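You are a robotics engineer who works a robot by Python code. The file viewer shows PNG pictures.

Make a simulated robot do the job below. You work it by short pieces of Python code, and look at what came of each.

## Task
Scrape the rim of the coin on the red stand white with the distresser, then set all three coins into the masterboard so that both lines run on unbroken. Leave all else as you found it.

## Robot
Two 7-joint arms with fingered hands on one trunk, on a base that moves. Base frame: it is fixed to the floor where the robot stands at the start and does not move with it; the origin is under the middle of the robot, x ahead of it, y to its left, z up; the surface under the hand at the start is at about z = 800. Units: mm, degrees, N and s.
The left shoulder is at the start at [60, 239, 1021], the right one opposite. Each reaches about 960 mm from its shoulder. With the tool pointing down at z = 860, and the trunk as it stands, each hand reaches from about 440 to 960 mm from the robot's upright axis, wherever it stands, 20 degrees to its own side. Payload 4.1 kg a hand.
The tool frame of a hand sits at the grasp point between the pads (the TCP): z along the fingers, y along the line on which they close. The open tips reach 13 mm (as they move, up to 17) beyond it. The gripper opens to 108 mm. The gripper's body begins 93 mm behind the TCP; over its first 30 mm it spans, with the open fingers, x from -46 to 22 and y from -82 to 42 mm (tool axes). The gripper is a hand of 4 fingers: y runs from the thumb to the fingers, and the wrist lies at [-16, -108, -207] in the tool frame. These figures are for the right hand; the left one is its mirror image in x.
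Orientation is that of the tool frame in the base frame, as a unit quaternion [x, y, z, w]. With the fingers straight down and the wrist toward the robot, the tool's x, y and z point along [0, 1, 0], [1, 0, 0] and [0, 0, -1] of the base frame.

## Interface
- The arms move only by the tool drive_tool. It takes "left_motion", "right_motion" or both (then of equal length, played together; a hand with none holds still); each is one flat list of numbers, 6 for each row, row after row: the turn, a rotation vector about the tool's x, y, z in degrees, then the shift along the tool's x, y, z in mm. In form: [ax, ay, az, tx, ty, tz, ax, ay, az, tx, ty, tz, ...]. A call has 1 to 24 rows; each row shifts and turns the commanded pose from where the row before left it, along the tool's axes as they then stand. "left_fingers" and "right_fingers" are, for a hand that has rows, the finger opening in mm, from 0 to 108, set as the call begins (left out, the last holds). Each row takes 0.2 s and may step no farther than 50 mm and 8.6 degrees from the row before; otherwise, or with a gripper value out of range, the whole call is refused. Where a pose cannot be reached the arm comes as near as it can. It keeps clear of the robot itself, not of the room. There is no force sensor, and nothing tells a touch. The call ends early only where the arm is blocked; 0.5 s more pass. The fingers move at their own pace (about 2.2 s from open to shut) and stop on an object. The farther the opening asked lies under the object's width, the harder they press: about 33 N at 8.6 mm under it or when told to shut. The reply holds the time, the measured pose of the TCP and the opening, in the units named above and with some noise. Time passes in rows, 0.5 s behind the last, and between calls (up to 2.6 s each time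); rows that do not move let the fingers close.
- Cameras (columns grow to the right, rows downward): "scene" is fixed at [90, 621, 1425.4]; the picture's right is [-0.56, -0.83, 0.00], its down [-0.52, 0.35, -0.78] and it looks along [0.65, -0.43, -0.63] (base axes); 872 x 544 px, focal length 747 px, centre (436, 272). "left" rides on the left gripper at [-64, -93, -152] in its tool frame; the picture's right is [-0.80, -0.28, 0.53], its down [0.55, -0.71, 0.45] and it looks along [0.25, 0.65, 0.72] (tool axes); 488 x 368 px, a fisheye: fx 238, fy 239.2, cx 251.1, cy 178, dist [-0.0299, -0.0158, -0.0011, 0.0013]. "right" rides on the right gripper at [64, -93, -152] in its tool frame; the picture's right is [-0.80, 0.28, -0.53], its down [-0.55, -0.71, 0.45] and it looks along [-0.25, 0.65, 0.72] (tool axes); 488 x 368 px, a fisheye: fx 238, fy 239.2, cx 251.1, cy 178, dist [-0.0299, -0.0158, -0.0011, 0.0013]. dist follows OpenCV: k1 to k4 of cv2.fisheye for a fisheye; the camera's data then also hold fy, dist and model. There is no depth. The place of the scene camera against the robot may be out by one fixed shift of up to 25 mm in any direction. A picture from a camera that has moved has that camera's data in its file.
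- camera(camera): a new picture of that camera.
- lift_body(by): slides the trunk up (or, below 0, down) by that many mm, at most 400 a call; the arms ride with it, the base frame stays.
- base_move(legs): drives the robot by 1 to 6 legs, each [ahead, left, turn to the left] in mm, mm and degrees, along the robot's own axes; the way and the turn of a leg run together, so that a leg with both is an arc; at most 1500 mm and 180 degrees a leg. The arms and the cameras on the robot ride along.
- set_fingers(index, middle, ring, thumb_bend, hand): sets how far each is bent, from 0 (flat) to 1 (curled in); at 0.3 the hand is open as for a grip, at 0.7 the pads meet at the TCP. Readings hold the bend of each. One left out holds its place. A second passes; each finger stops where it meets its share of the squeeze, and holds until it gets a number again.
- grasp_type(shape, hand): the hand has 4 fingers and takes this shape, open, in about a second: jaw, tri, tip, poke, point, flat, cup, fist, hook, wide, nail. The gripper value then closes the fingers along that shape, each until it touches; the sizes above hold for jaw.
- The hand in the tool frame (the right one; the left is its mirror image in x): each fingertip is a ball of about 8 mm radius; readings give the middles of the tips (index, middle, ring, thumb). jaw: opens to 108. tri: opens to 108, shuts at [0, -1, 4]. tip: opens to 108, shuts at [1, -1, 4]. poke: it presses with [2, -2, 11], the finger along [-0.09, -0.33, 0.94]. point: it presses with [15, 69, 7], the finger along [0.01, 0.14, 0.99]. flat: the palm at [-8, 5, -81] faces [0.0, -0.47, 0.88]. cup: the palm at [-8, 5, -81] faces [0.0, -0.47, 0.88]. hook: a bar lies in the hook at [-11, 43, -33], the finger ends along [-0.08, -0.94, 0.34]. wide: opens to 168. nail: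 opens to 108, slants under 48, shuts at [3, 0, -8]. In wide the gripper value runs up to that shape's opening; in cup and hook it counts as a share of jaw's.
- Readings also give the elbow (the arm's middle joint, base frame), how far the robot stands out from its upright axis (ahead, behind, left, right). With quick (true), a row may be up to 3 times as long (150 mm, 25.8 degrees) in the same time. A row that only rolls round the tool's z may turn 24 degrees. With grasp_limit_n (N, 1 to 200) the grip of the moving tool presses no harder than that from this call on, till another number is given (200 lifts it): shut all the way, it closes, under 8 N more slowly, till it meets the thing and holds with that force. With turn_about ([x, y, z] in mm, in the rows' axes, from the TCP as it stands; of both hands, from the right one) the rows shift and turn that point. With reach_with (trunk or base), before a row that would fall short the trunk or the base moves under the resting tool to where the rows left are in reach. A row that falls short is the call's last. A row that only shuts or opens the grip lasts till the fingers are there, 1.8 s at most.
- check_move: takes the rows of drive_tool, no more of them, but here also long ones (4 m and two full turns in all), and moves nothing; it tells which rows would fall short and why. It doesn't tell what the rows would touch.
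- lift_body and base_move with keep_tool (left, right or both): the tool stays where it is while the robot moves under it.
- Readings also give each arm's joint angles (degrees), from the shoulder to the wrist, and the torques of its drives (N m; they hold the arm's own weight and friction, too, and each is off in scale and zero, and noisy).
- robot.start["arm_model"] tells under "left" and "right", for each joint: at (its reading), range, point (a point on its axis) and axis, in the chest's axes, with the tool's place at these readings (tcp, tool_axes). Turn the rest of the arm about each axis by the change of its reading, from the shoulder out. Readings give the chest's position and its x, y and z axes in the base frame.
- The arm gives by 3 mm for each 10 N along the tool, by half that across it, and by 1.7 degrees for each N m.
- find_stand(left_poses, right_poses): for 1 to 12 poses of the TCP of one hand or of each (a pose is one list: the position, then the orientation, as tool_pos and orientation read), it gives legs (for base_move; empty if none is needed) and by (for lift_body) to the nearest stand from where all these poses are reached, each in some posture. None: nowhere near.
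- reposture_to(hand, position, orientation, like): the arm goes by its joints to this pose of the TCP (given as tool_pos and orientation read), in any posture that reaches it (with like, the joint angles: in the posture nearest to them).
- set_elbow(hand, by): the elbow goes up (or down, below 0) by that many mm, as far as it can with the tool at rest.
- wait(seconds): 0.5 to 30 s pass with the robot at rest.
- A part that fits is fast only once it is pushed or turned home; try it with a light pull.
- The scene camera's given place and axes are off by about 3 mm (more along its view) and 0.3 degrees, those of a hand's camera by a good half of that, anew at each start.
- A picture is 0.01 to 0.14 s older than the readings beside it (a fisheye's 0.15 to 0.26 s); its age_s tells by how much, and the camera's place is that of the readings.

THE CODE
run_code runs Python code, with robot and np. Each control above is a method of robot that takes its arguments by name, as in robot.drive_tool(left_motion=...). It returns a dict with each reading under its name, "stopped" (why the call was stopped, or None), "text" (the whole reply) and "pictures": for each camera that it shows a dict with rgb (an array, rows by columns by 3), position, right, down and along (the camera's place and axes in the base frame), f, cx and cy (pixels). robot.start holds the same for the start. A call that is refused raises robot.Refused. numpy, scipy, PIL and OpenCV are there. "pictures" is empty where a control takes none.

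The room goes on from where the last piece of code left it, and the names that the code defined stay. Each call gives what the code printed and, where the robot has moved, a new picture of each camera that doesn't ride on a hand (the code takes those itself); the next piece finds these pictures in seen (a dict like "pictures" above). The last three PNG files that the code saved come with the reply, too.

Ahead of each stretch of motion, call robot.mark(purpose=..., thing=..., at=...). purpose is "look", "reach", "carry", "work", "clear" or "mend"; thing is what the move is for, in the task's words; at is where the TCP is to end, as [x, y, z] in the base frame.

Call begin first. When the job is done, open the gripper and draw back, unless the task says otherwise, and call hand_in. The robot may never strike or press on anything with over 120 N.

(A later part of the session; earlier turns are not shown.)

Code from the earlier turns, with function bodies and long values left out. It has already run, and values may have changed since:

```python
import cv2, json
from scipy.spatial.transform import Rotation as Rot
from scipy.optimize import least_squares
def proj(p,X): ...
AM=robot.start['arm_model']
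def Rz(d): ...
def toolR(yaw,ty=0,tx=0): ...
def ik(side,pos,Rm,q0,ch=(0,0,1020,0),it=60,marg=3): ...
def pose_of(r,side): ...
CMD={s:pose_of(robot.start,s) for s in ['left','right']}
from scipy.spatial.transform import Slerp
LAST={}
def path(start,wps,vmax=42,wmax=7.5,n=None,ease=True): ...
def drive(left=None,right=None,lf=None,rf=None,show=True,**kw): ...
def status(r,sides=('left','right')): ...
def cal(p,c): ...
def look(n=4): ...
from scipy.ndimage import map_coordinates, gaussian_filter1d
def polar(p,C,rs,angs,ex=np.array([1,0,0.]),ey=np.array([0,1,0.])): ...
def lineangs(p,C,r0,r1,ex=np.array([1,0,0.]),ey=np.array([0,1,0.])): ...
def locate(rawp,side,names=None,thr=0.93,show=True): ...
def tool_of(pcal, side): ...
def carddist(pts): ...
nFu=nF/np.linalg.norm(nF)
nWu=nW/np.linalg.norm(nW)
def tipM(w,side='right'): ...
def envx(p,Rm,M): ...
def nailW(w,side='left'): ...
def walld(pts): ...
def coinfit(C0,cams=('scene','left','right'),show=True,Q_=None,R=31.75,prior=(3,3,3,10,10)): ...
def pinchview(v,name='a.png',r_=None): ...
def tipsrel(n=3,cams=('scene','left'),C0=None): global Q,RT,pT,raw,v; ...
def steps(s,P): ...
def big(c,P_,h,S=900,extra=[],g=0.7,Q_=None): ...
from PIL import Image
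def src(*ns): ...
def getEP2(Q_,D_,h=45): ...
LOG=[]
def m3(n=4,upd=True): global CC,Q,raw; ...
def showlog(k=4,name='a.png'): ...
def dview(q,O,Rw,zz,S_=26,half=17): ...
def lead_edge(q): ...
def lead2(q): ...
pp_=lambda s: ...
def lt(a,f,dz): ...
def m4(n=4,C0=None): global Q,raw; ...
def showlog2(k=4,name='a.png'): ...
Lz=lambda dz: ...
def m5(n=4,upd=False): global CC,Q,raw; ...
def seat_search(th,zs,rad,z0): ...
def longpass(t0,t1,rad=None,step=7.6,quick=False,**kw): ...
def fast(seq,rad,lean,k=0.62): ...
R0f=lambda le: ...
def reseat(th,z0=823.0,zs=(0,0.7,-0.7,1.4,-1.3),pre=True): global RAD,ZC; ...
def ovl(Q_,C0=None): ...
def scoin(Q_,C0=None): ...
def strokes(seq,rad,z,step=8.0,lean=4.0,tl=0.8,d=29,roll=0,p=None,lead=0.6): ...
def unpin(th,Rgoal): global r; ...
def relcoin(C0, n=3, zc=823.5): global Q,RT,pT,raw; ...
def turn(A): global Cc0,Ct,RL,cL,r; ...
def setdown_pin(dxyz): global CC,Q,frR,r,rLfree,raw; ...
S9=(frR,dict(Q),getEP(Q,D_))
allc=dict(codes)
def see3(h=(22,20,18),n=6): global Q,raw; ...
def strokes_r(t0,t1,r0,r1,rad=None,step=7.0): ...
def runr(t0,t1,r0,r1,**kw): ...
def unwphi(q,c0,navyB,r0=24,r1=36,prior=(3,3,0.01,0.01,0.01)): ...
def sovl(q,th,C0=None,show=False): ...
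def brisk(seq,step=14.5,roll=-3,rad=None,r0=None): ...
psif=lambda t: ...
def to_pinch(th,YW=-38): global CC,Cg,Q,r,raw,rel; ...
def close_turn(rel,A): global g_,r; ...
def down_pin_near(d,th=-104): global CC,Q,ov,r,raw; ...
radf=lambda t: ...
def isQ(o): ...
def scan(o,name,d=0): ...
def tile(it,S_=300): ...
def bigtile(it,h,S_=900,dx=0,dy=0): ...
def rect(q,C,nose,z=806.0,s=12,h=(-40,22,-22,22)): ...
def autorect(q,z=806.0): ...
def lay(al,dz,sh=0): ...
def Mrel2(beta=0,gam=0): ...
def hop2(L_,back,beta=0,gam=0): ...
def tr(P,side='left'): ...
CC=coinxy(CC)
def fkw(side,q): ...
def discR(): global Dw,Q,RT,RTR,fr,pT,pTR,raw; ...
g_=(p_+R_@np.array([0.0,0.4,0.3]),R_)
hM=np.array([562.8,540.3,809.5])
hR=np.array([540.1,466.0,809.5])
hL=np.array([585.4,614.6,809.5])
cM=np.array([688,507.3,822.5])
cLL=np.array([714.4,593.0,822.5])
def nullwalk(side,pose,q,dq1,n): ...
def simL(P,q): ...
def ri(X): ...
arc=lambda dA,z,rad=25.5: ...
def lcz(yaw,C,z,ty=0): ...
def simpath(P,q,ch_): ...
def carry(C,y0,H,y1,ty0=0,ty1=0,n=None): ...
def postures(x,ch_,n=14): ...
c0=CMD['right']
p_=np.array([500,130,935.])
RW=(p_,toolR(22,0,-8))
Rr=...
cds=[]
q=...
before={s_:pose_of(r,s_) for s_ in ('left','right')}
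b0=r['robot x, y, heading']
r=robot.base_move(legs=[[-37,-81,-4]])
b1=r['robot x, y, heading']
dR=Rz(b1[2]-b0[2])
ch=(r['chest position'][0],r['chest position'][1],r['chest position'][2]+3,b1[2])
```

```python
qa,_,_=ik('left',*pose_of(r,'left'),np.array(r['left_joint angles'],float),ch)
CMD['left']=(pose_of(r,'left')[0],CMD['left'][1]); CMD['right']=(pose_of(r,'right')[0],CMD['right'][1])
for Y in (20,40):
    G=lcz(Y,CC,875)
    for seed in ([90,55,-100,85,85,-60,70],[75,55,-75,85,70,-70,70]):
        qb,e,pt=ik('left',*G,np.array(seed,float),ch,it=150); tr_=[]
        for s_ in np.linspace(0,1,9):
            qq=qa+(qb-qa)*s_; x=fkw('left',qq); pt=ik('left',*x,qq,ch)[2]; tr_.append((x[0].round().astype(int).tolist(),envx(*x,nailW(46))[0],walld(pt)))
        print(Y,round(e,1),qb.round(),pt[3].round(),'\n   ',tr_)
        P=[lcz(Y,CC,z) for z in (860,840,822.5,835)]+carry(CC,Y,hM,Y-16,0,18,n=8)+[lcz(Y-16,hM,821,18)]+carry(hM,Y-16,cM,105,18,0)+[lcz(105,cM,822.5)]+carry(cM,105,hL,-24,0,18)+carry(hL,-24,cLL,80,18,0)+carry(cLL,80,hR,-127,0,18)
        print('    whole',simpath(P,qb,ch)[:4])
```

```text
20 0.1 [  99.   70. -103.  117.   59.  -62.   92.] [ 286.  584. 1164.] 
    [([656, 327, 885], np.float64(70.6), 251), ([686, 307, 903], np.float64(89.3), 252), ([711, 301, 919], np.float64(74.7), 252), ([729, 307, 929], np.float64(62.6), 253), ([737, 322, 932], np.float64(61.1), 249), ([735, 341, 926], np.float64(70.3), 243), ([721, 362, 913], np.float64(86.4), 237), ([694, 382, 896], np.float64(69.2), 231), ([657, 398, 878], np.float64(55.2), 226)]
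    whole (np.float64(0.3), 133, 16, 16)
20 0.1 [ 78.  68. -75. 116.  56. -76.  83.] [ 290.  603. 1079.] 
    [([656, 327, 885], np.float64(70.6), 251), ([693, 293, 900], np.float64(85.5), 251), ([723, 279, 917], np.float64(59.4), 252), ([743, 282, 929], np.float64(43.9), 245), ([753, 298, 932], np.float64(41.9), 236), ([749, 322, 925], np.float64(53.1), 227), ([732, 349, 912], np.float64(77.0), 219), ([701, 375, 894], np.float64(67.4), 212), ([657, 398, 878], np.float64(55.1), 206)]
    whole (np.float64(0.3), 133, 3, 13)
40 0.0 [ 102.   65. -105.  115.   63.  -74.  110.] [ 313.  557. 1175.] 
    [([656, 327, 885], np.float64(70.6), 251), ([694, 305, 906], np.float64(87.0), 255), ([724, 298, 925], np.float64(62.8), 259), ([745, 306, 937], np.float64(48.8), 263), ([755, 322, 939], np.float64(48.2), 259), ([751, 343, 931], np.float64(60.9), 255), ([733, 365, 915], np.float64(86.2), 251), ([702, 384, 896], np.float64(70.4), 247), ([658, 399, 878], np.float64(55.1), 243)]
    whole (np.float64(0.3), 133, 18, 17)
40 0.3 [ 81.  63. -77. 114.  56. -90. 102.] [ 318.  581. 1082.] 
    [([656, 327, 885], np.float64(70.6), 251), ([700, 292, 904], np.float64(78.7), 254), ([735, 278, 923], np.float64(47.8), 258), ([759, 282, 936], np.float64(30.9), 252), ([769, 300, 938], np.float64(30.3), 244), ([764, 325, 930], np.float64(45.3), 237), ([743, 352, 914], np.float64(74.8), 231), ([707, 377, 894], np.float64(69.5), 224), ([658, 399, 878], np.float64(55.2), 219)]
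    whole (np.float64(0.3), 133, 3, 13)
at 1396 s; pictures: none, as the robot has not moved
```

```python
Y=24; G=lcz(Y,CC,868); qb,e,pt=ik('left',*G,np.array([99,70,-103,117,59,-62,92.]),ch,it=150)
robot.mark(purpose='reach',thing='coin on the red stand',at=lcz(Y,CC,822.5)[0].round().tolist())
r=robot.grasp_type(shape='tip',hand='left'); LAST['r']=r
r=robot.reposture_to(hand='left',position=G[0].tolist(),orientation=Rot.from_matrix(G[1]).as_quat().tolist(),like=qb.tolist()); LAST['r']=r; CMD['left']=G; status(r,['left']); print(r['left_elbow'])
raw,Q=look(10); Q['left']=locate(raw['left'],'left'); pT,RT=tool_of(Q['left'],'left'); print(pT-G[0],np.degrees(Rot.from_matrix(RT@G[1].T).as_rotvec()).round(2))
c=coinfit(CC+[0,0,1],('left',),prior=(4,4,0.01,0.01,0.01)); c=coinfit(c[:3],('left',),prior=(4,4,0.01,0.01,0.01))[:3]; Cg=c-[0,0,1]; print(lineangs(Q['left'],c,27,30))
Image.fromarray(cv2.resize(Q['left']['rgb'],None,fx=2.5,fy=2.5,interpolation=cv2.INTER_CUBIC)).save('a.png'); QRED=Q['left']; cRED=c.copy()
```

```text
t 1400.4 stopped None chest [17.8, 48.7, 1018.1]
left [656.7 397.8 871.7] err [-0.7 -0.6  0.4] rot [-0.3  0.1  0.2] w 105.6 tips [[-0.1, 62.0, 3.3], [9.7, -4.5, -50.9], [27.1, -6.4, -59.8], [7.5, -61.1, 2.1]] bend [0.3, 0.93, 0.95, 0.31] 
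   q [96.7, 69.4, -98.9, 117.4, 58.3, -67.2, 95.1] tau [21.56, 4.92, 11.3, -2.07, -1.23, -0.19, 0.05]
[292.4, 587.2, 1148.4]
left n 7 rms 0.18 corr [ 0.6  0.8  0.7 -0.1 -0.  -0.1]
[-0.3 -0.2  0.1] [-0.3  0.1  0.3]
coin top centre [657.  399.7 823.5] tilt [ 0. -0.] n [110] med 0.21
coin top centre [657.  399.7 823.5] tilt [ 0. -0.] n [110] med 0.21
{'navy': [-128.9, 68.3], 'orange': [-102.3, 140.8]}
at 1400 s; pictures: scene, a.png
```

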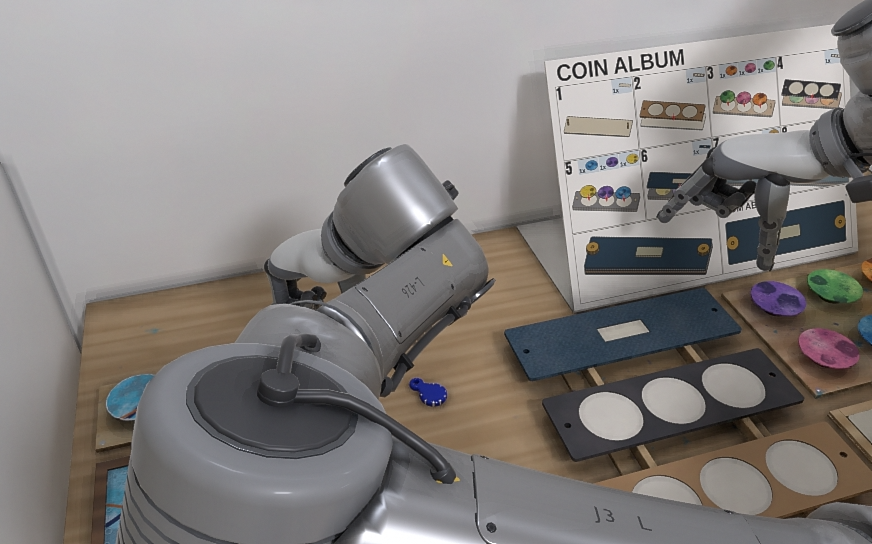

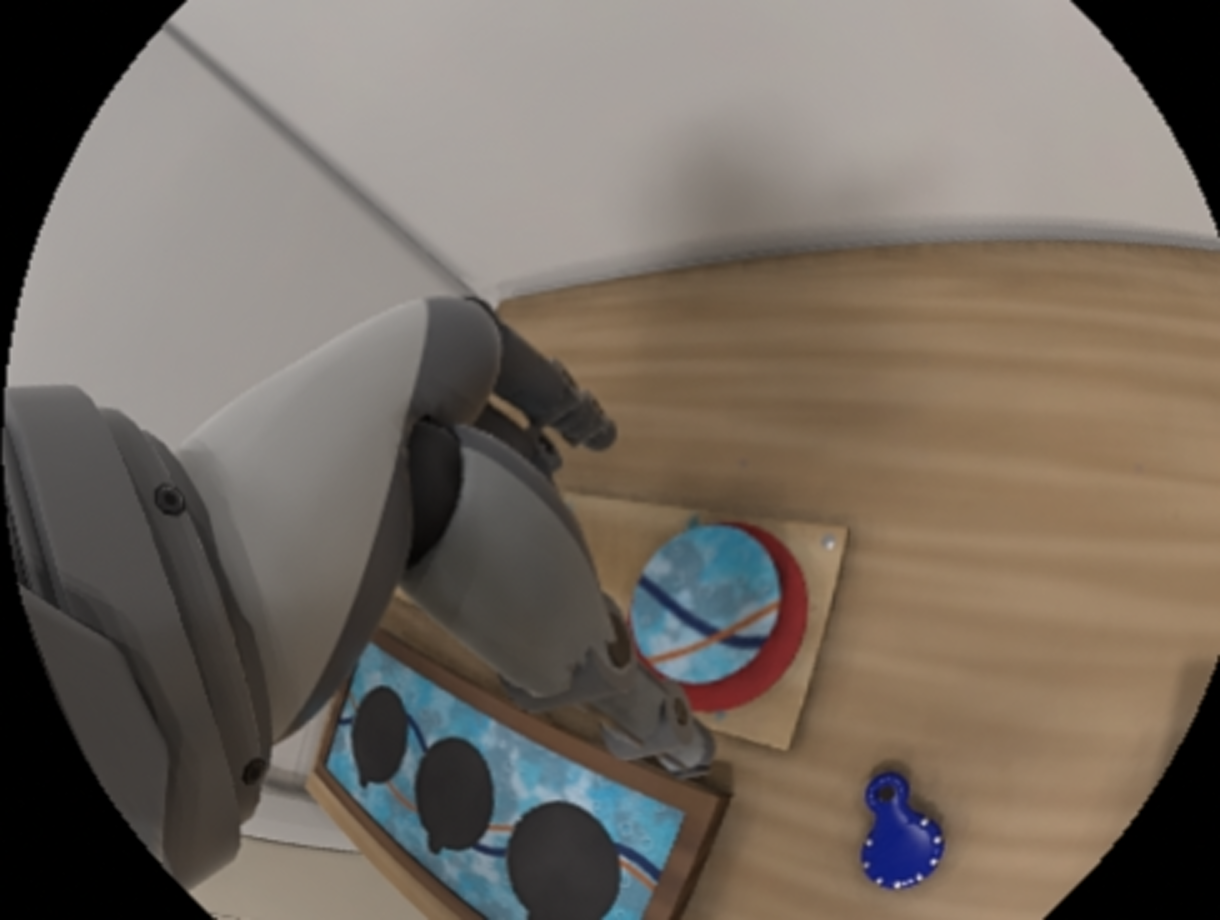

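```python
QBD=cal(S9[1]['scene'],'scene') if False else S9[1]['scene']
cands={'S9':S9[1]['scene'],'LOG':LOG[-1][1]['scene'],'start':cal(robot.start['pictures']['scene'],'scene')}
QBD=LOG[-1][1]['scene']; QCS=cands['start']
def ends(q,C,rr,names=None):
    # line angles at several radii, extrapolated to the rim
    out={'navy':[],'orange':[]}; L=[lineangs(q,C,r0,r0+1.2) for r0 in rr]
    for nm in out:
        for a0 in L[0][nm]:
            pts=[]; a=a0
            for r0,l in zip(rr,L):
                b=min(l[nm],key=lambda x:abs((x-a+180)%360-180)) if l[nm] else 999; d=(b-a+180)%360-180
                if abs(d)<6: a=a+d; pts.append((r0+0.5,a))
            if len(pts)>=3:
                p=np.polyfit(*np.array(pts).T,1); out[nm].append((round(np.polyval(p,31.8),1),round(p[0],2)))
    return out
rin=[29,28,27,26,25]; rout=[33.3,34.3,35.3,36.3]
print('red',ends(QRED,cRED,rin))
for nm,C in (('M',cM),('L',cLL)):
    c=coinfit(C+[0,0,1],('x',),Q_={'x':QCS},prior=(4,4,0.01,0.01,0.01),show=False)[:3]; print(nm,c.round(1),ends(QCS,c,[28.3,27.3,26.3,25.3,24.3]))
for nm,H in (('hR',hR),('hM',hM),('hL',hL)): print(nm,ends(QBD,np.r_[H[:2],810.9],rout))
def topimg(q,C,z,h,s,rot=0):
    xs=np.arange(-h[0],h[0],1/s); ys=np.arange(-h[1],h[1],1/s); X,Y_=np.meshgrid(xs,ys); P_=np.r_[C[:2],z]+(-X[...,None]*nWu-Y_[...,None]*nFu)@Rz(-rot).T
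    uv=proj(q,P_.reshape(-1,3)).reshape(*X.shape,2).astype(np.float32); return cv2.remap(np.asarray(q['rgb'],np.float32),uv[...,0],uv[...,1],cv2.INTER_CUBIC),X,Y_
def composite(rots):
    B,X,Y_=topimg(QBD,hM,810.9,(125,55),7)
    for (q,C,H),ro in zip(((QRED,cRED,hM),(QCS,cM,hL),(QCS,cLL,hR)),rots):
        dx=-(H-hM)@nWu; dy=-(H-hM)@nFu; xs=X-dx; ys=Y_-dy; m=np.hypot(xs,ys)<31.7; P_=np.r_[C[:2],823.5]+(-xs[m][:,None]*nWu-ys[m][:,None]*nFu)@Rz(-ro).T
        uv=proj(q,P_).astype(np.float32); n=len(uv); pad=(-n)%1000; uv=np.vstack([uv,np.zeros((pad,2),np.float32)]).reshape(-1,1000,2)
        B[m]=cv2.remap(np.asarray(q['rgb'],np.float32),uv[...,0],uv[...,1],cv2.INTER_CUBIC).reshape(-1,3)[:n]
    return np.clip(B,0,255).astype(np.uint8)
Image.fromarray(composite((-14,-129,153))).save('a.png')
```

```text
red {'navy': [(np.float64(-123.9), np.float64(1.5)), (np.float64(66.1), np.float64(-0.65))], 'orange': [(np.float64(-97.0), np.float64(1.59)), (np.float64(134.7), np.float64(-1.81))]}
M [687.5 507.4 823.5] {'navy': [(np.float64(-152.0), np.float64(0.11)), (np.float64(65.2), np.float64(-2.67))], 'orange': [(np.float64(-161.9), np.float64(-0.8)), (np.float64(-18.8), np.float64(1.16))]}
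L [713.7 592.9 823.5] {'navy': [(np.float64(-63.4), np.float64(0.68)), (np.float64(141.0), np.float64(-1.5))], 'orange': [(np.float64(-88.8), np.float64(1.49)), (np.float64(130.4), np.float64(-1.79))]}
hR {'navy': [(np.float64(-62.9), np.float64(-1.35)), (np.float64(90.8), np.float64(0.37)), (np.float64(163.5), np.float64(0.02))], 'orange': [(np.float64(-74.8), np.float64(-1.2)), (np.float64(66.5), np.float64(0.9))]}
hM {'navy': [(np.float64(-140.7), np.float64(1.56)), (np.float64(51.9), np.float64(-0.36)), (np.float64(163.2), np.float64(-0.01))], 'orange': [(np.float64(-113.2), np.float64(0.9)), (np.float64(121.0), np.float64(-1.36))]}
hL {'navy': [(np.float64(-63.0), np.float64(-2.04)), (np.float64(81.6), np.float64(0.71)), (np.float64(164.3), np.float64(-0.16))], 'orange': [(np.float64(-148.6), np.float64(0.74)), (np.float64(67.3), np.float64(-0.5))]}
at 1400 s; pictures: a.png
```

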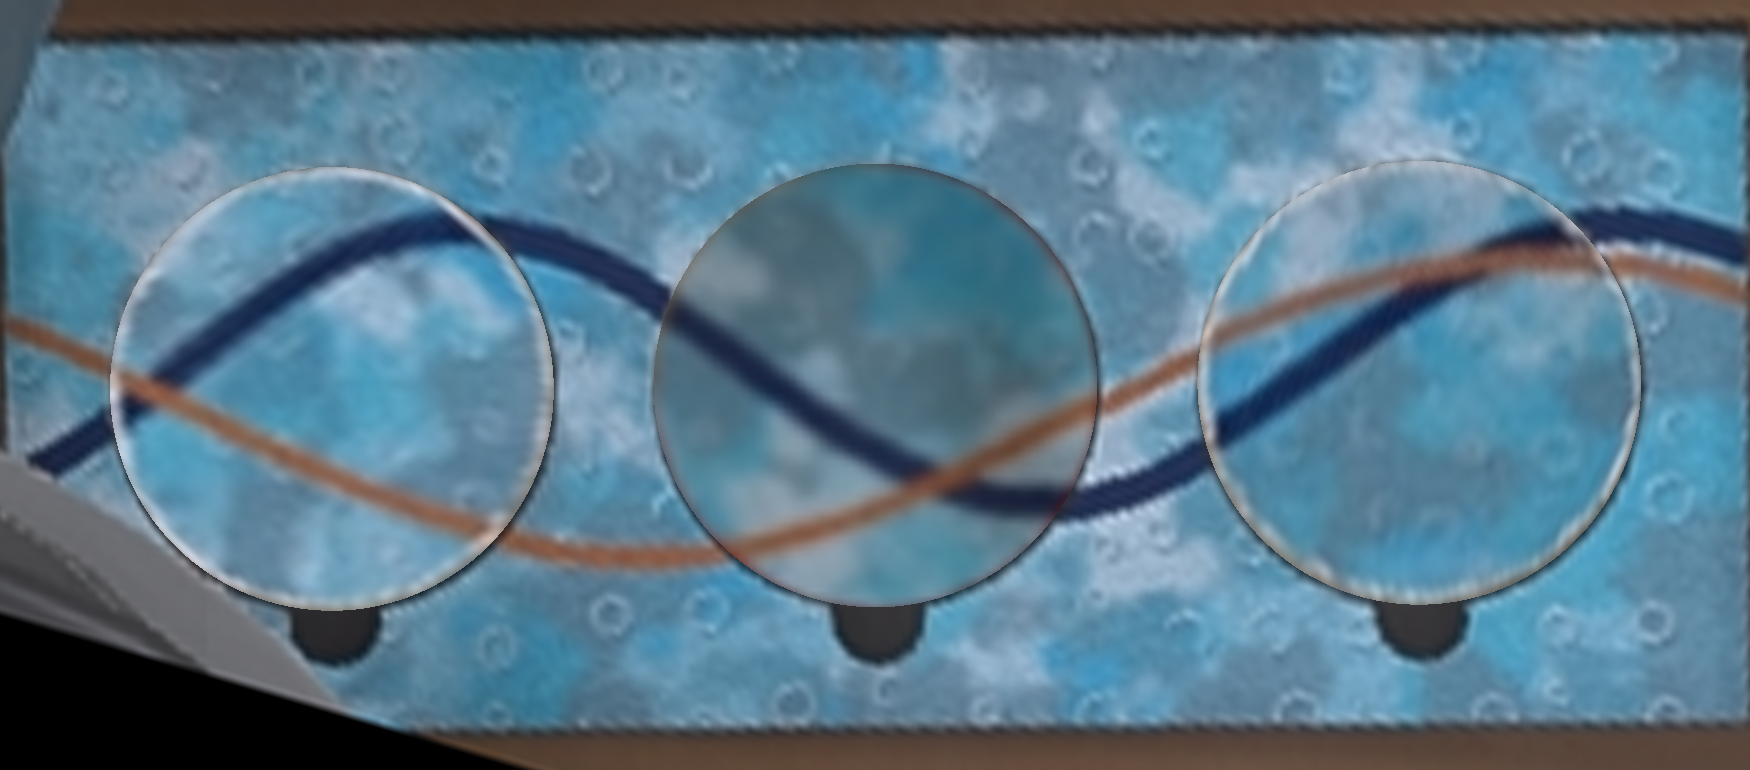

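```python
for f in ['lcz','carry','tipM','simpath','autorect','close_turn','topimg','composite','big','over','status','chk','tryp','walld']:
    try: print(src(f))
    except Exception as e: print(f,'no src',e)
print(CC,Cg,cRED,cM,cLL,hR,hM,hL)
raw,Q=look(3)
Image.fromarray(np.hstack([cv2.resize(Q['left']['rgb'].astype(np.uint8),None,fx=2,fy=2,interpolation=cv2.INTER_CUBIC), cv2.resize(Q['scene']['rgb'].astype(np.uint8),(int(872*736/544*0.75),736))[:,:,:]])).save('a.png')
```

```text
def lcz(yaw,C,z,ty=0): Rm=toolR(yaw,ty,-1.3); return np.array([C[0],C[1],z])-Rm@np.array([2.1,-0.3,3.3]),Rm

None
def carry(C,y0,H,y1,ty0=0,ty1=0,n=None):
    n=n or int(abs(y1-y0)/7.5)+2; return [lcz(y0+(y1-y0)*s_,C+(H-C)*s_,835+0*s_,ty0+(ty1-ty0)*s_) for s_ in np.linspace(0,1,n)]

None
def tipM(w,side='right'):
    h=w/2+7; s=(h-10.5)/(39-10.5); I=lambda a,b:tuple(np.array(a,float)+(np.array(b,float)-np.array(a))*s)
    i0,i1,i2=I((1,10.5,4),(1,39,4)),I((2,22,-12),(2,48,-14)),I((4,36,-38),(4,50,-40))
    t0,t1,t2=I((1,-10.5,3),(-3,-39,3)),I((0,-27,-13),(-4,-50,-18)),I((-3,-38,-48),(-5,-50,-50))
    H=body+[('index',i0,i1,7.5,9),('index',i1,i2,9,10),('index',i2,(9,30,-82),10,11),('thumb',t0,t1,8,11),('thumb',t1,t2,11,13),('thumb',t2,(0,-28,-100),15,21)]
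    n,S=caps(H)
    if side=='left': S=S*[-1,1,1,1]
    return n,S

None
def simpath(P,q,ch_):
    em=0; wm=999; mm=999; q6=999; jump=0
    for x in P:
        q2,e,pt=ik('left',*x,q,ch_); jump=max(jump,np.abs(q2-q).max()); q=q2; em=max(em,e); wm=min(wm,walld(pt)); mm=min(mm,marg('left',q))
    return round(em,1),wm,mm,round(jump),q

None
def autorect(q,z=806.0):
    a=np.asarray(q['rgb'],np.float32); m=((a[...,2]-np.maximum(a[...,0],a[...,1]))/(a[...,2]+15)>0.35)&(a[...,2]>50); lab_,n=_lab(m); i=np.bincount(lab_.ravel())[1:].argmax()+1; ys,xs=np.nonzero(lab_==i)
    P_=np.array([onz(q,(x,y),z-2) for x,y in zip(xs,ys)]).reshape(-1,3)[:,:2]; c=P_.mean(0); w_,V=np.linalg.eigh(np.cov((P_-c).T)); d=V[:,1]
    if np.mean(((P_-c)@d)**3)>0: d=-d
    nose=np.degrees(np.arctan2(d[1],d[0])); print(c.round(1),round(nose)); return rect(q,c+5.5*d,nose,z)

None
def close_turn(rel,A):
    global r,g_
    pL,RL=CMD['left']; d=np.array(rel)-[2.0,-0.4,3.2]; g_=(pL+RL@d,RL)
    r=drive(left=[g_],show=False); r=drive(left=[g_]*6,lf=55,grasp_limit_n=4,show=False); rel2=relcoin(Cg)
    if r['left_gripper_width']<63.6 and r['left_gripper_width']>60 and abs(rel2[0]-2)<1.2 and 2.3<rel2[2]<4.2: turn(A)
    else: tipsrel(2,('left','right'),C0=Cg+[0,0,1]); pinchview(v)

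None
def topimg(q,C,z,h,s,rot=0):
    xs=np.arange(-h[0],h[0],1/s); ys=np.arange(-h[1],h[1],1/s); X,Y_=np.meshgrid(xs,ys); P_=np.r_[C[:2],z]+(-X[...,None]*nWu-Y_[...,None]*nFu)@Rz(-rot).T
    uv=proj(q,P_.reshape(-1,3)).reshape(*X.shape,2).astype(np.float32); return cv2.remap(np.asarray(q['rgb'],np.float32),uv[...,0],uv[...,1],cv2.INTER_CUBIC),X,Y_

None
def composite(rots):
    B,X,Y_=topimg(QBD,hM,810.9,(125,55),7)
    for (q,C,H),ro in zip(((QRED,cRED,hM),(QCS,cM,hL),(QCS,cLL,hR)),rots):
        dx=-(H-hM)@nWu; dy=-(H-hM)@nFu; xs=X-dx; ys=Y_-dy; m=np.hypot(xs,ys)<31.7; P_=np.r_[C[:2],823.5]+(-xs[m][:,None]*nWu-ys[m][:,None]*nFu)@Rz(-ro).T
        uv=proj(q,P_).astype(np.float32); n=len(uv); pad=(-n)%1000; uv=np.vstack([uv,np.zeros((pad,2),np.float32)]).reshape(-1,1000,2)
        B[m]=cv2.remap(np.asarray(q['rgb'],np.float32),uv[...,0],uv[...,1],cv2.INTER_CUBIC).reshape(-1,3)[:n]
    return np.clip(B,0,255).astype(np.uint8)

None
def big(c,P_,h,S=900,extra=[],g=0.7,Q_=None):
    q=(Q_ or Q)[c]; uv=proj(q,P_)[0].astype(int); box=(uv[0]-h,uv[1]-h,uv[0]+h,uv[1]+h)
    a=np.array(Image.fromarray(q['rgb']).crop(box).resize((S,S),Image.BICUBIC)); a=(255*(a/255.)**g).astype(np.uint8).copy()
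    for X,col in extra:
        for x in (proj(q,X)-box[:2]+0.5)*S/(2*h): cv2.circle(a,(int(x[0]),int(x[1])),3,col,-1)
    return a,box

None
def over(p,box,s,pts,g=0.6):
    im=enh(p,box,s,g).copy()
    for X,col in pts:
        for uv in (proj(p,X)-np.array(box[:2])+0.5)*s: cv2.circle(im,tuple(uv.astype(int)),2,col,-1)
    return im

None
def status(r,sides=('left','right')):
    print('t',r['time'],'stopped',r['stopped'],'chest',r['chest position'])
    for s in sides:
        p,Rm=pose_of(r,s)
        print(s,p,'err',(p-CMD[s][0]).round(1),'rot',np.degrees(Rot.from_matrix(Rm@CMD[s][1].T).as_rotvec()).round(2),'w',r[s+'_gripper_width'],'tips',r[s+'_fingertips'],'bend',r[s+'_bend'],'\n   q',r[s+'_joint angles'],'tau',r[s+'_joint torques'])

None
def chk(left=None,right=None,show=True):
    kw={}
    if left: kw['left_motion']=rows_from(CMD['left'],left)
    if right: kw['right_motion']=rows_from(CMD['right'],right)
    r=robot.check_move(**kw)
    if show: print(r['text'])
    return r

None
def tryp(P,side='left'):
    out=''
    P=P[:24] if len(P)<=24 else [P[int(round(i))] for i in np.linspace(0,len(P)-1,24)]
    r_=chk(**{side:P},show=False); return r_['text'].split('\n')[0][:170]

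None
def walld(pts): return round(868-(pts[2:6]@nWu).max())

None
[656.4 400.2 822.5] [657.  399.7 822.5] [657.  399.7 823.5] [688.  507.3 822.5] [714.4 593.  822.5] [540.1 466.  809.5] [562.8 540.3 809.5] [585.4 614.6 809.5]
at 1400 s; pictures: a.png
```

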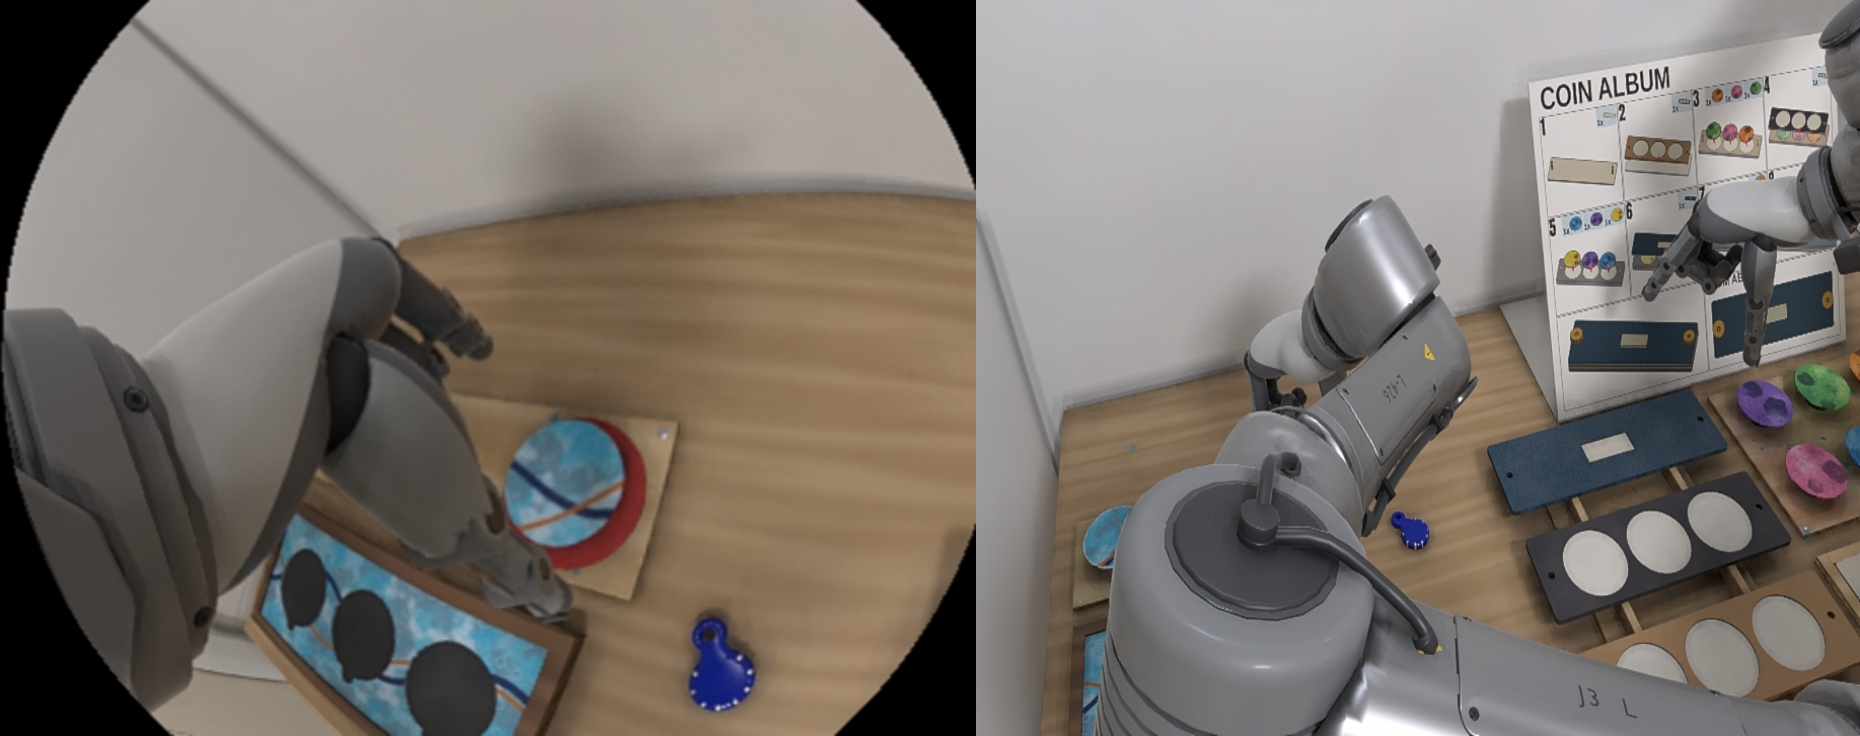

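```python
g=lcz(24,Cg,822.5)
robot.mark(purpose='reach',thing='coin on the red stand',at=[round(float(x),1) for x in g[0]])
P=path(CMD['left'],[g],vmax=8)
print(len(P),tr(P))
r=drive(left=P,lf=75,grasp_limit_n=4)
rel=relcoin(Cg)
```

```text
8 OK
t 1402.5 stopped None chest [17.8, 48.7, 1018.1]
left [658.4 396.5 825.8] err [ 0.4 -1.3 -0. ] rot [-0.3  0.1  0.2] w 77.3 tips [[-0.1, 44.6, 5.8], [9.7, -4.5, -50.9], [27.1, -6.4, -59.8], [4.2, -45.1, 3.4]] bend [0.42, 0.93, 0.95, 0.41] 
   q [91.6, 67.7, -99.6, 116.9, 52.3, -65.8, 98.4] tau [22.14, 7.04, 11.76, -1.8, -1.21, -0.2, 0.2]
coin [657.  399.3 823.5] in left [3.1 0.8 3.7] free z [2.9 0.  2.6] TCP cam [657.5 396.1 826.2] read [658.4 396.5 825.8] tips [-0.1, 44.6, 5.8] [4.2, -45.1, 3.4] w 77.3
at 1403 s; pictures: scene
```

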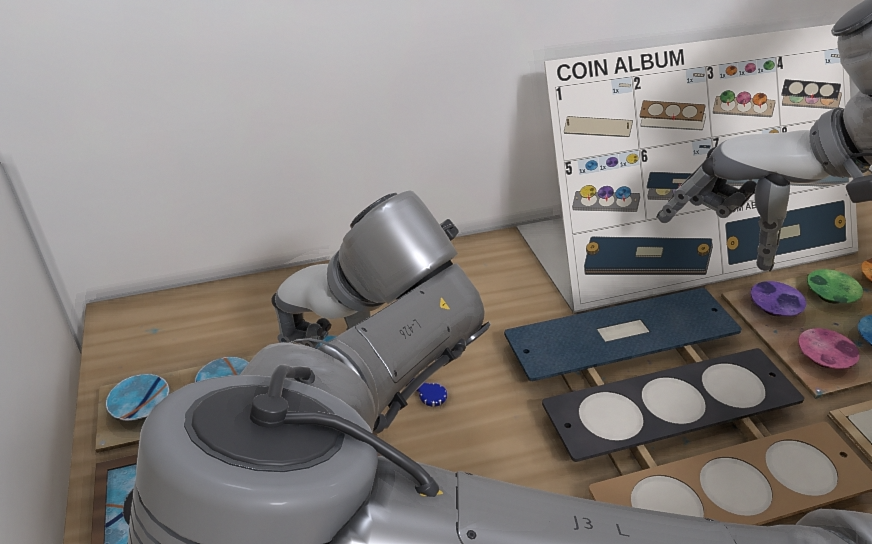

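```python
def close_on(rel,C0):
    global r,g_
    pL,RL=CMD['left']; d=np.array(rel)-[2.0,-0.4,3.2]; g_=(pL+RL@d,RL)
    r=drive(left=[g_],show=False); r=drive(left=[g_]*6,lf=55,grasp_limit_n=4,show=False); return relcoin(C0)
rel2=close_on([3.0,0.5,3.4],Cg)
def lview(C,h=70,name='a.png',extra=[],S=900):
    a,_=big('left',np.array(C,float),h,S,extra); Image.fromarray(a).save(name)
lview(cRED)
```

```text
coin [661.5 403.3 823.5] in left [4.1 6.2 3.7] free z [ -2.2  -9.3 -24.2] TCP cam [657.4 397.  826.1] read [657.5 398.1 826.4] tips [-1.4, 31.1, 3.8] [2.5, -31.8, 3.0] w 47.2
at 1405 s; pictures: scene, a.png
```

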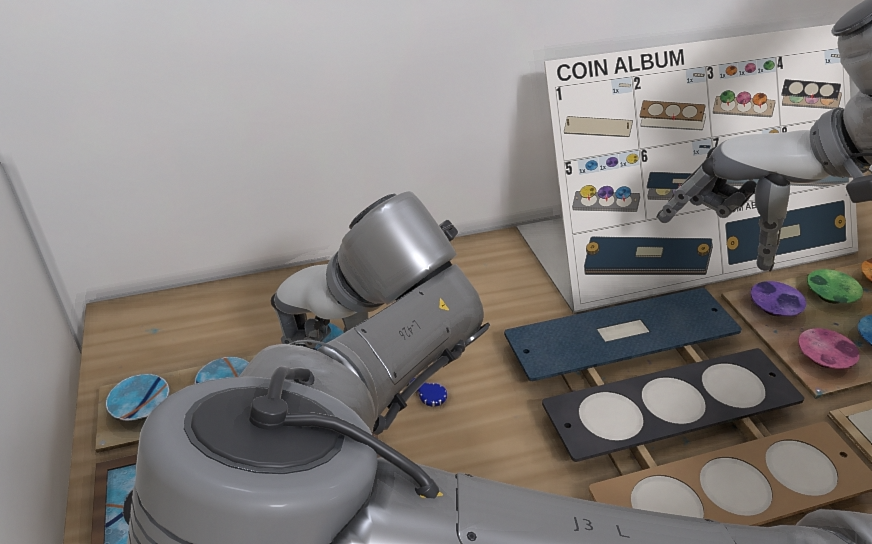

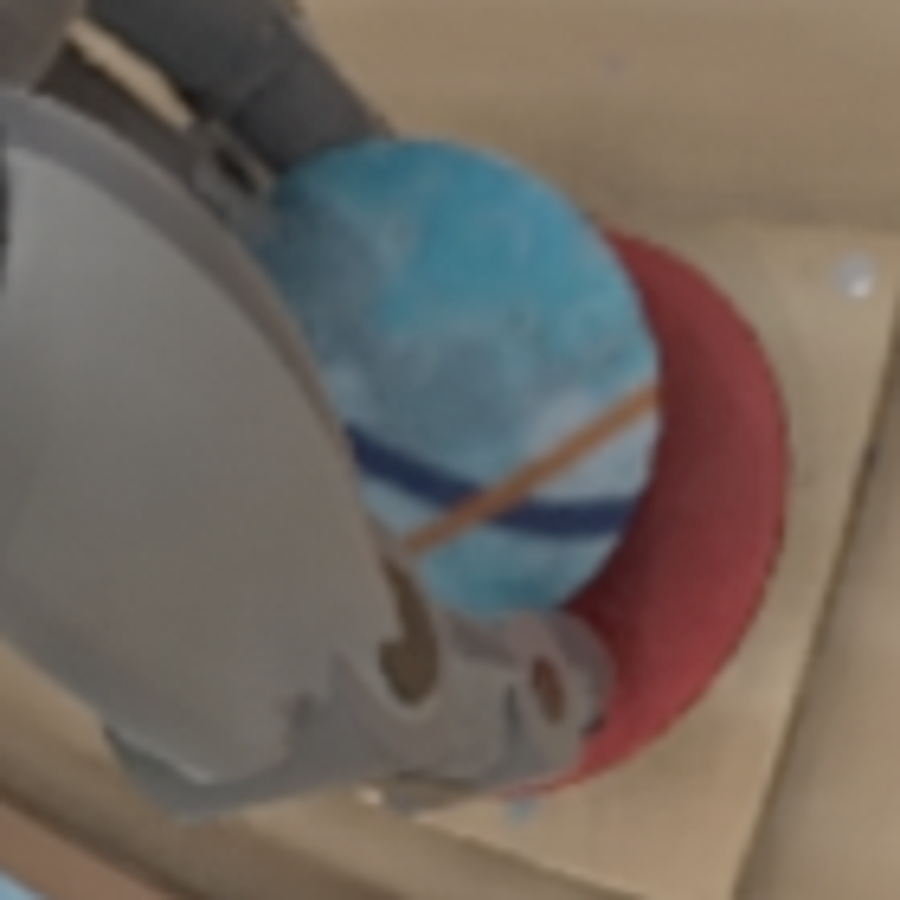

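```python
status(LAST['r'],['left'])
raw,Q=look(3); Q['left']=locate(raw['left'],'left'); pT,RT=tool_of(Q['left'],'left')
for init in ([657,400,828],[659,401,830]):
    v=coinfit(np.array(init,float),('left',),prior=(6,6,6,25,25)); 
a,_=big('left',cRED,90,900); b,_=big('right',cRED,50,900)
Image.fromarray(np.hstack([a,b])).save('a.png')
print(proj(Q['right'],cRED))
```

```text
t 1405.3 stopped None chest [17.7, 48.7, 1018.1]
left [657.5 398.1 826.4] err [-1.  -1.   0.8] rot [-0.3  0.1  0.2] w 47.2 tips [[-1.4, 31.1, 3.8], [9.9, -4.1, -57.6], [27.7, -5.6, -67.3], [2.5, -31.8, 3.0]] bend [0.54, 0.97, 0.99, 0.52] 
   q [91.5, 67.8, -99.6, 116.9, 52.2, -65.7, 98.3] tau [21.78, 6.28, 11.48, -1.4, -1.21, -0.27, 0.04]
left n 6 rms 0.13 corr [ 1.8 -0.3 -2.  -0.2 -0.1  0.1]
coin top centre [664.3 402.5 828.5] tilt [  2.2 -26.6] n [55] med 0.13
coin top centre [664.  401.9 830.4] tilt [  3.7 -31.4] n [60] med 0.17
[[128.4  52.7]]
at 1405 s; pictures: a.png
```

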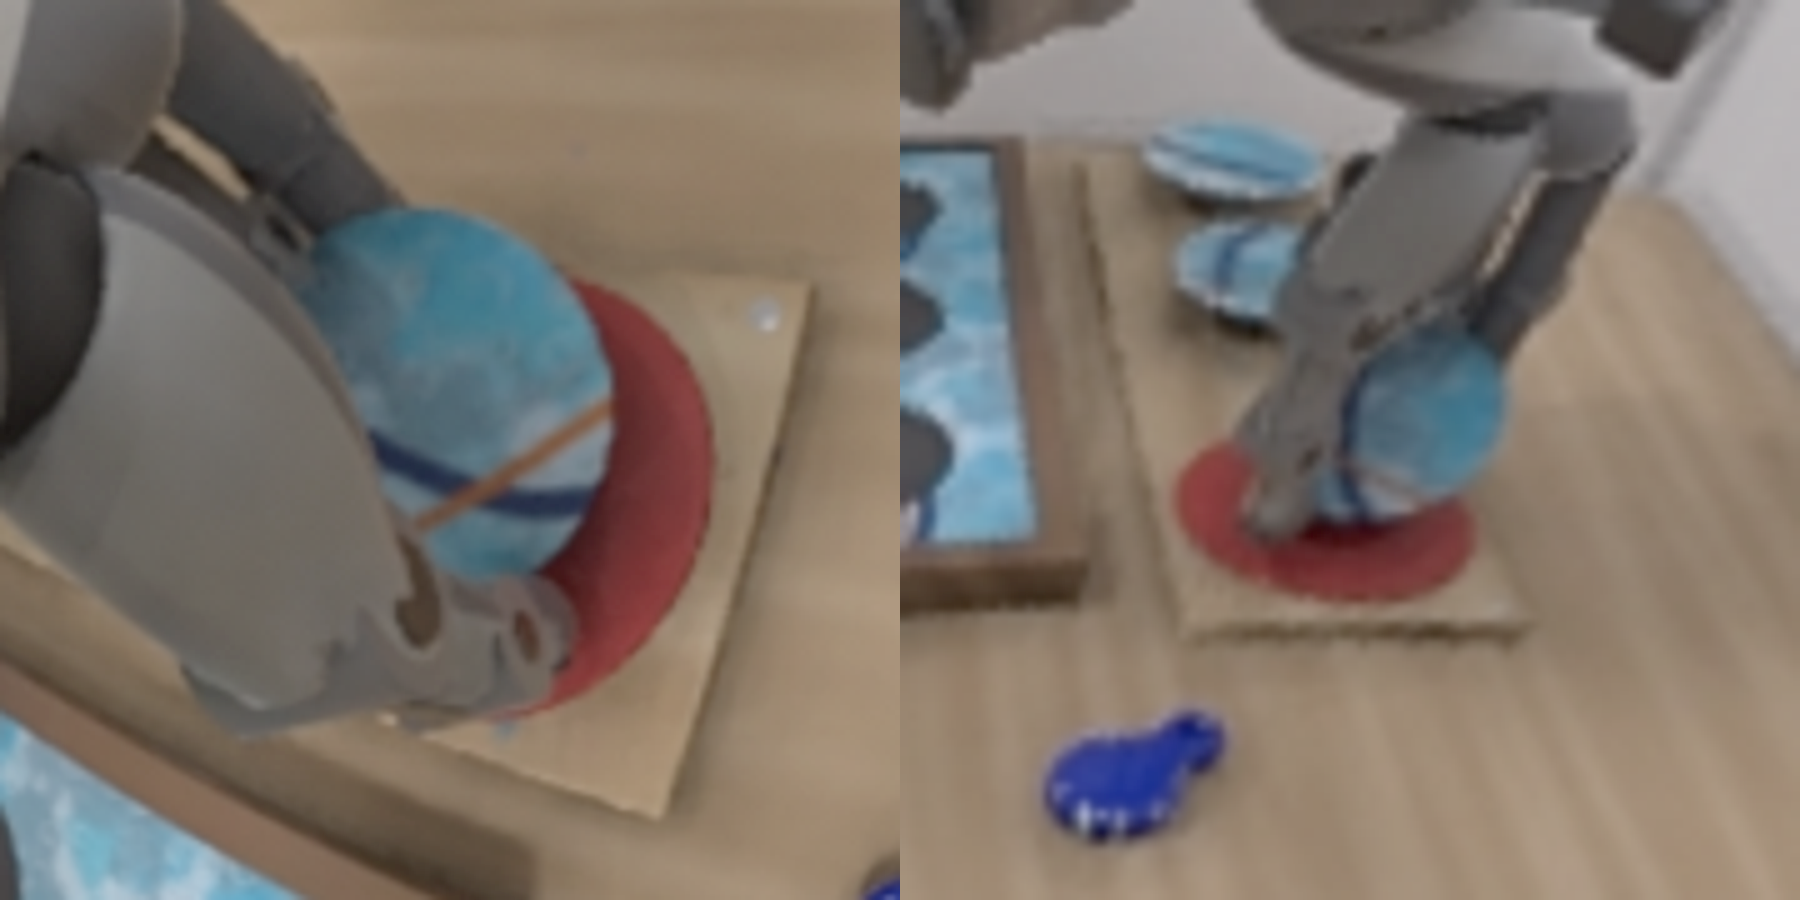

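```python
Q['right']=locate(raw['right'],'right')
v=coinfit(np.array([664,402,829.]),('left','right'),prior=(6,6,6,30,30))
def coinfit2(v0,cams,prior=(3,3,3,10,10),R=31.75):
    v=np.array(v0,float); v0=v.copy()
    basis=lambda v:Rot.from_rotvec(np.radians([v[3],v[4],0])).as_matrix()
    for it,w in enumerate((4.5,3.0,2.0,1.5)):
        B=basis(v); obs=[]
        for c in cams:
            angs=np.arange(0,360,3.); rs=np.arange(R-w,R+w,0.1); im=polar(Q[c],v[:3],rs,angs,B[:,0],B[:,1])
            g=-gaussian_filter1d(im[...,2],3,axis=1,order=1,mode='nearest'); k=g.argmax(1); st=g.max(1)
            ins=polar(Q[c],v[:3],np.array([R-w-0.5]),angs,B[:,0],B[:,1])[:,0]
            ok=(k>1)&(k<len(rs)-2)&(st>0.5)&(ins[:,2]-ins[:,0]>12)
            X=v[:3]+rs[k][:,None]*(np.cos(np.radians(angs))[:,None]*B[:,0]+np.sin(np.radians(angs))[:,None]*B[:,1])
            if ok.sum(): obs.append((Q[c]['position'],(X[ok]-Q[c]['position'])))
        def res(v):
            n=basis(v)[:,2]; o=[]
            for P_,d in obs:
                t=((v[:3]-P_)@n)/(d@n); o.append(np.linalg.norm(P_+t[:,None]*d-v[:3],axis=1)-R)
            return np.r_[np.concatenate(o)/0.3,(v-v0)/np.array(prior)]
        s=least_squares(res,v,loss='cauchy',f_scale=1.0); v=s.x
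    print('coin top centre',v[:3].round(1),'tilt',v[3:].round(1),'n',[len(d) for _,d in obs],'med',np.median(np.abs(s.fun[:-5]*0.3)).round(2))
    return v
v=coinfit2([664,402,829,5,-28],('left','right'),(6,6,6,20,20))
v=coinfit2(v,('left','right'),(6,6,6,20,20))
B=Rot.from_rotvec(np.radians([v[3],v[4],0])).as_matrix()
print('in left',(v[:3]-B[:,2]-pT)@RT,'normal',B[:,2]@RT)
pinchview(v)
print(len(allc),type(allc))
```

```text
right n 6 rms 0.23 corr [-1.1 -1.6  0.9 -0.   0.1 -0.2]
coin top centre [661.3 400.7 835.1] tilt [  9.4 -26.4] n [56, 34] med 0.16
coin top centre [661.6 400.9 834.3] tilt [  7.9 -25.9] n [56, 34] med 0.21
coin top centre [661.6 400.8 834.3] tilt [  8.1 -26. ] n [56, 35] med 0.21
in left [ 1.7  6.  -7.2] normal [ 0.1 -0.4 -0.9]
654 <class 'dict'>
at 1405 s; pictures: a.png
```

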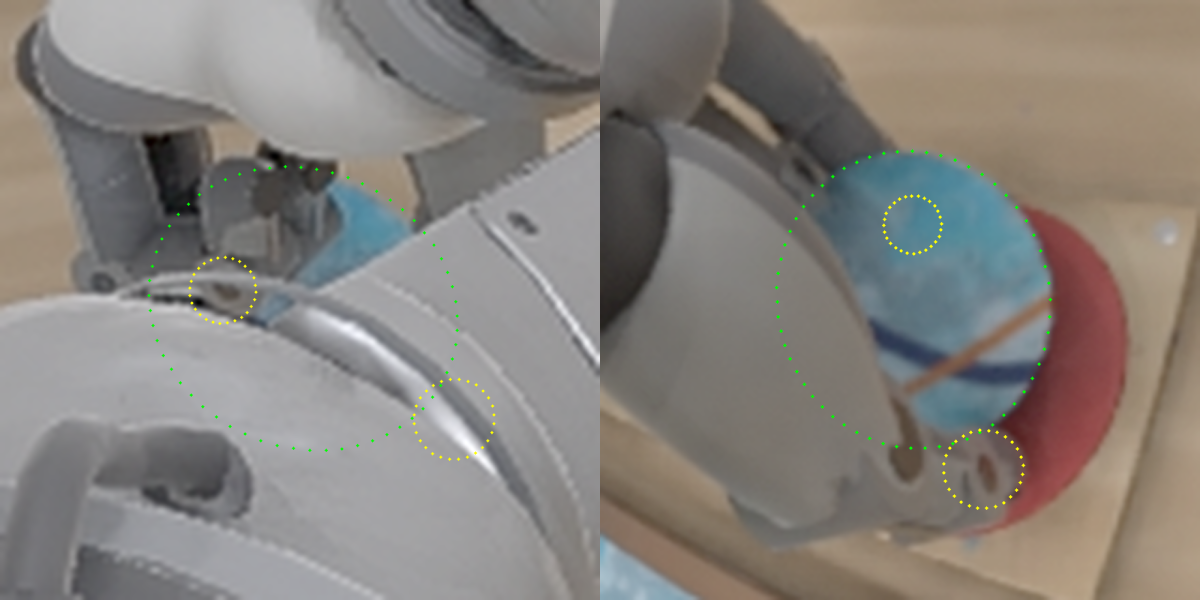

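```python
import re
ks=sorted(allc.keys(),key=lambda k:str(k)); print(ks[:3],ks[-3:])
n=0
for k,c in allc.items():
    c=c if isinstance(c,str) else ''.join(c)
    for l in c.split('\n'):
        if 'post' in l.lower(): print(k,l[:220]); n+=1
    if n>40: break
```

```text
[0, 1, 10] [97, 98, 99]
35 # family of postures at the working pose
462 def lpost(z,off=(0,0)): return np.r_[C0s[:2]-(RPo@np.array([-1.0+off[0],0.8+off[1],0]))[:2]-np.array([0.3,-0.5]),z],RPo
462 Ll=[CMD['left']]*2+path(CMD['left'],[(CMD['left'][0]+[-8,6,4],CMD['left'][1]),lpost(846)],n=9)
462 print(steps('left',Ll),steps('right',Rr)); _=sim2(Ll[::2],Rr[::2],nailW(22),triM(0)); _=chk(left=Ll+[lpost(820)],right=Rr+[Rr[-1]]*3)
463 Ll=[CMD['left']]*2+path(CMD['left'],[(CMD['left'][0]+[-8,6,4],CMD['left'][1]),lpost(845,OF)],n=8)+[lpost(z,OF) for z in (840,836,833,830.5,828.5)]
463 robot.mark(purpose='mend',thing='distresser, tipped in the nails, steadied on the red post',at=lpost(822,OF)[0].round().tolist())
474 for n in ['rvert','rface','rcoin','lpost','lc','drive','path','steps','tryp','chk','follow','status','look','cl2','envall','sim2']:
494 robot.mark(purpose='work',thing='distresser, to the edge of the red post for the rim of the coin',at=PLs[-1][0].round().tolist())
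516 robot.mark(purpose='mend',thing='distresser, that slipped onto the red post',at=lg(YD,829)[0].round().tolist())
535     E=np.array([np.r_[C0s[:2],821.5]+18.5*u(a) for a in range(0,360,3)]); dd=(E-C_)@n_; k=dd.argmax(); print('post edge off the plane %.1f'%dd[k],'at',E[k].round(1),'from centre %.1f'%np.linalg.norm(E[k]-C_))
540 robot.mark(purpose='mend',thing='coin from the red stand, leaning on the post',at=lco(Cl,nl,YP,0)[0].round().tolist())
544 print('lowest F %.1f'%(ring[ring[:,2].argmin()]@nFu), 'min F %.1f'%(ring@nFu).min(),'dist to post top edge %.1f'%np.linalg.norm(ring[:,None]-np.array([np.r_[C0s[:2],821.5]+18.5*u(a) for a in range(0,360,3)])[None],axis=2
547 robot.mark(purpose='mend',thing='coin from the red stand, back onto its post',at=ldrag(41,821)[0].round().tolist())
549     X=pT+RT@np.array(r['left_fingertips'][i]); print(nm,X.round(1),'above the face %.1f'%((X-C_)@n_),'from coin centre %.1f'%np.linalg.norm((X-C_)[:2]),'from post centre %.1f'%np.linalg.norm(X[:2]-C0s[:2]))
552 X=pT+RT@np.array(r['left_fingertips'][0]); print('ball',X,'above the face %.1f'%((X-C_)@n_-0.8),'from coin centre %.1f'%np.linalg.norm((X-C_)[:2]),'from post centre %.1f'%np.linalg.norm(X[:2]-C0s[:2]))
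645     # coin (flat on its post) in the left hand's frame, from the left camera alone
at 1405 s; pictures: none, as the robot has not moved
```

```python
for k,c in allc.items():
    c=c if isinstance(c,str) else ''.join(c)
    for l in c.split('\n'):
        m=re.search(r'grasp_limit_n=([0-9.]+)',l)
        if m and float(m.group(1))<8 and 'lf=' in l: print(k,l.strip()[:170])
```

```text
30 r=drive(left=[(tgt,RP)]*6,lf=0,grasp_limit_n=6)
63 r=drive(left=[(p0,RGp)]*5,lf=0,grasp_limit_n=7)
130 r=drive(left=PL_,right=PR_,lf=70,grasp_limit_n=6)
154 r=drive(left=[(g,RP)]*5,lf=0,grasp_limit_n=5); print(force('left',r0,r))
186 r=drive(left=[(g,RP)]*6,lf=0,grasp_limit_n=5); print(force('left',r0,r))
210 r=drive(left=[lpin(-136,11),lpin(-136,4),lpin(-136,0)],lf=72,grasp_limit_n=4)
211 r=drive(left=[lpin(-136,-0.3)]*7,lf=54,grasp_limit_n=5)
215 r=drive(left=[G]*2,lf=69,grasp_limit_n=3)
216 r=drive(left=[G]*6,lf=57,grasp_limit_n=3); tipsrel(); pinchview(v)
264 r=drive([CMD['left']]*3,None,lf=0,grasp_limit_n=6)
293 r=drive([lc(LYp,CC,z) for z in (32,26,18,12,9)],None,lf=74,grasp_limit_n=4)
295 r=drive([(p1,R0_)]*2,None,lf=55,grasp_limit_n=4)
296 r=drive([(p1,R1_),(p1+[0,0,1.5],R1_),(p1+[0,0,3.2],R1_),(p1+sh*[0.5,0.5,1],R1_),(p1+sh,R1_)],None,lf=55,grasp_limit_n=6,show=False)
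340 r=drive(left=Ll,lf=76,grasp_limit_n=4)
342 r=drive(left=[CMD['left']]*8,lf=55,grasp_limit_n=4)
375 r=drive(left=[lc(YW,Cg,dz) for dz in (33,28,22,15,9,4,1,-0.8)],lf=75,grasp_limit_n=4)
376 r=drive(left=[CMD['left']]*6,lf=55,grasp_limit_n=4)
419 r=drive(left=[lc(YW,Cg,dz) for dz in (34,31,27,22,16,10,5,2,0.2)],lf=77,grasp_limit_n=5)
420 r=drive(left=[CMD['left']]*7,lf=50,grasp_limit_n=6)
435 r=drive([CMD['left']]*6,None,lf=0,grasp_limit_n=6); print(discrel(r,vR),r['right_fingertips'])
443 r=drive(left=[lc(YW,Cg,dz) for dz in (34,29,22,15,9,4,1,-0.8)],lf=75,grasp_limit_n=4)
444 r=drive(left=[CMD['left']]*6,lf=55,grasp_limit_n=4)
452 r=drive(left=[G(798.3)]*6,lf=0,grasp_limit_n=6,show=False); print(r['left_tool_pos'],r['left_gripper_width'],r['left_fingertips'])
516 r=drive(left=[lg(YD,z) for z in (854,851,848,845,843,842)],lf=64,grasp_limit_n=5)
518 r=drive(left=P,lf=60,grasp_limit_n=4)
518 r=drive(left=[CMD['left']]*6,lf=36,grasp_limit_n=4)
521 r=drive(left=[l0]*5,lf=14,grasp_limit_n=4)
523 r=drive(left=[(l0[0]+[0,0,z],l0[1]) for z in (2,3.5,4.5)],lf=10,grasp_limit_n=4,show=False); print(r['left_gripper_width'],r['left_fingertips'])
523 r=drive(left=[(l0[0]+[0,0,5],l0[1])]*5,lf=0,grasp_limit_n=5)
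530 r=drive(left=P,lf=73,grasp_limit_n=4)
531 r=drive(left=[l1]*6,lf=55,grasp_limit_n=4)
532 r=drive(left=[l0,l0,l1,l1],lf=68,grasp_limit_n=4,show=False)
532 r=drive(left=[l1]*5,lf=55,grasp_limit_n=4)
542 r=drive(left=P,lf=72,grasp_limit_n=4)
542 r=drive(left=[CMD['left']]*6,lf=55,grasp_limit_n=4); raw,Q=look(8); pl,Rl=pose_of(r,'left'); truepose()
577 r=drive(left=[(g,RP)]*6,lf=0,grasp_limit_n=5);
618 r=drive(left=[g_]*6,lf=55,grasp_limit_n=4)
644 r=drive(left=Ld,lf=75,grasp_limit_n=4); tipsrel(4,('scene','left','right')); pinchview(v)
646 r=drive(left=[g_]*6,lf=55,grasp_limit_n=4,show=False); rel=relcoin(Cg); tipsrel(2,('left','right'),C0=Cg+[0,0,1]); pinchview(v)
at 1405 s; pictures: none, as the robot has not moved
```

```python
pL,RL=CMD['left']
gs=[(pL+RL@np.array([0,y,0]),RL) for y in (0,0.5,1.5,3,4.5,5.5)]
robot.mark(purpose='mend',thing='coin on the red stand, leaning on a finger, back flat on its post',at=gs[-1][0].round(1).tolist())
r=drive(left=gs,lf=74,grasp_limit_n=4,show=False)
C1=Cg+RL@np.array([0,6,0]); rel=relcoin(C1); tipsrel(2,('left','right'),C0=C1+[0,0,1]); pinchview(v)
```

```text
coin [658.  399.5 823.5] in left [ 1.5 -4.3  3.6] free z [ 1.4 -4.6  3. ] TCP cam [662.5 399.9 826.2] read [662.7 400.4 826.8] tips [0.2, 44.9, 4.6] [4.5, -46.1, 3.1] w 72.6
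coin top centre [657.6 399.5 824.5] tilt [1.9 1.3] n [61, 47] med 0.23
coin in left frame [ 1.5 -4.6  2.4] TCP cam [662.4 400.  826.1] read [662.7 400.4 826.8]
index above mid-plane: cam -0.9 read -0.0 radial 49.6
thumb above mid-plane: cam -1.8 read -1.2 radial 41.6
at 1408 s; pictures: scene, a.png
```

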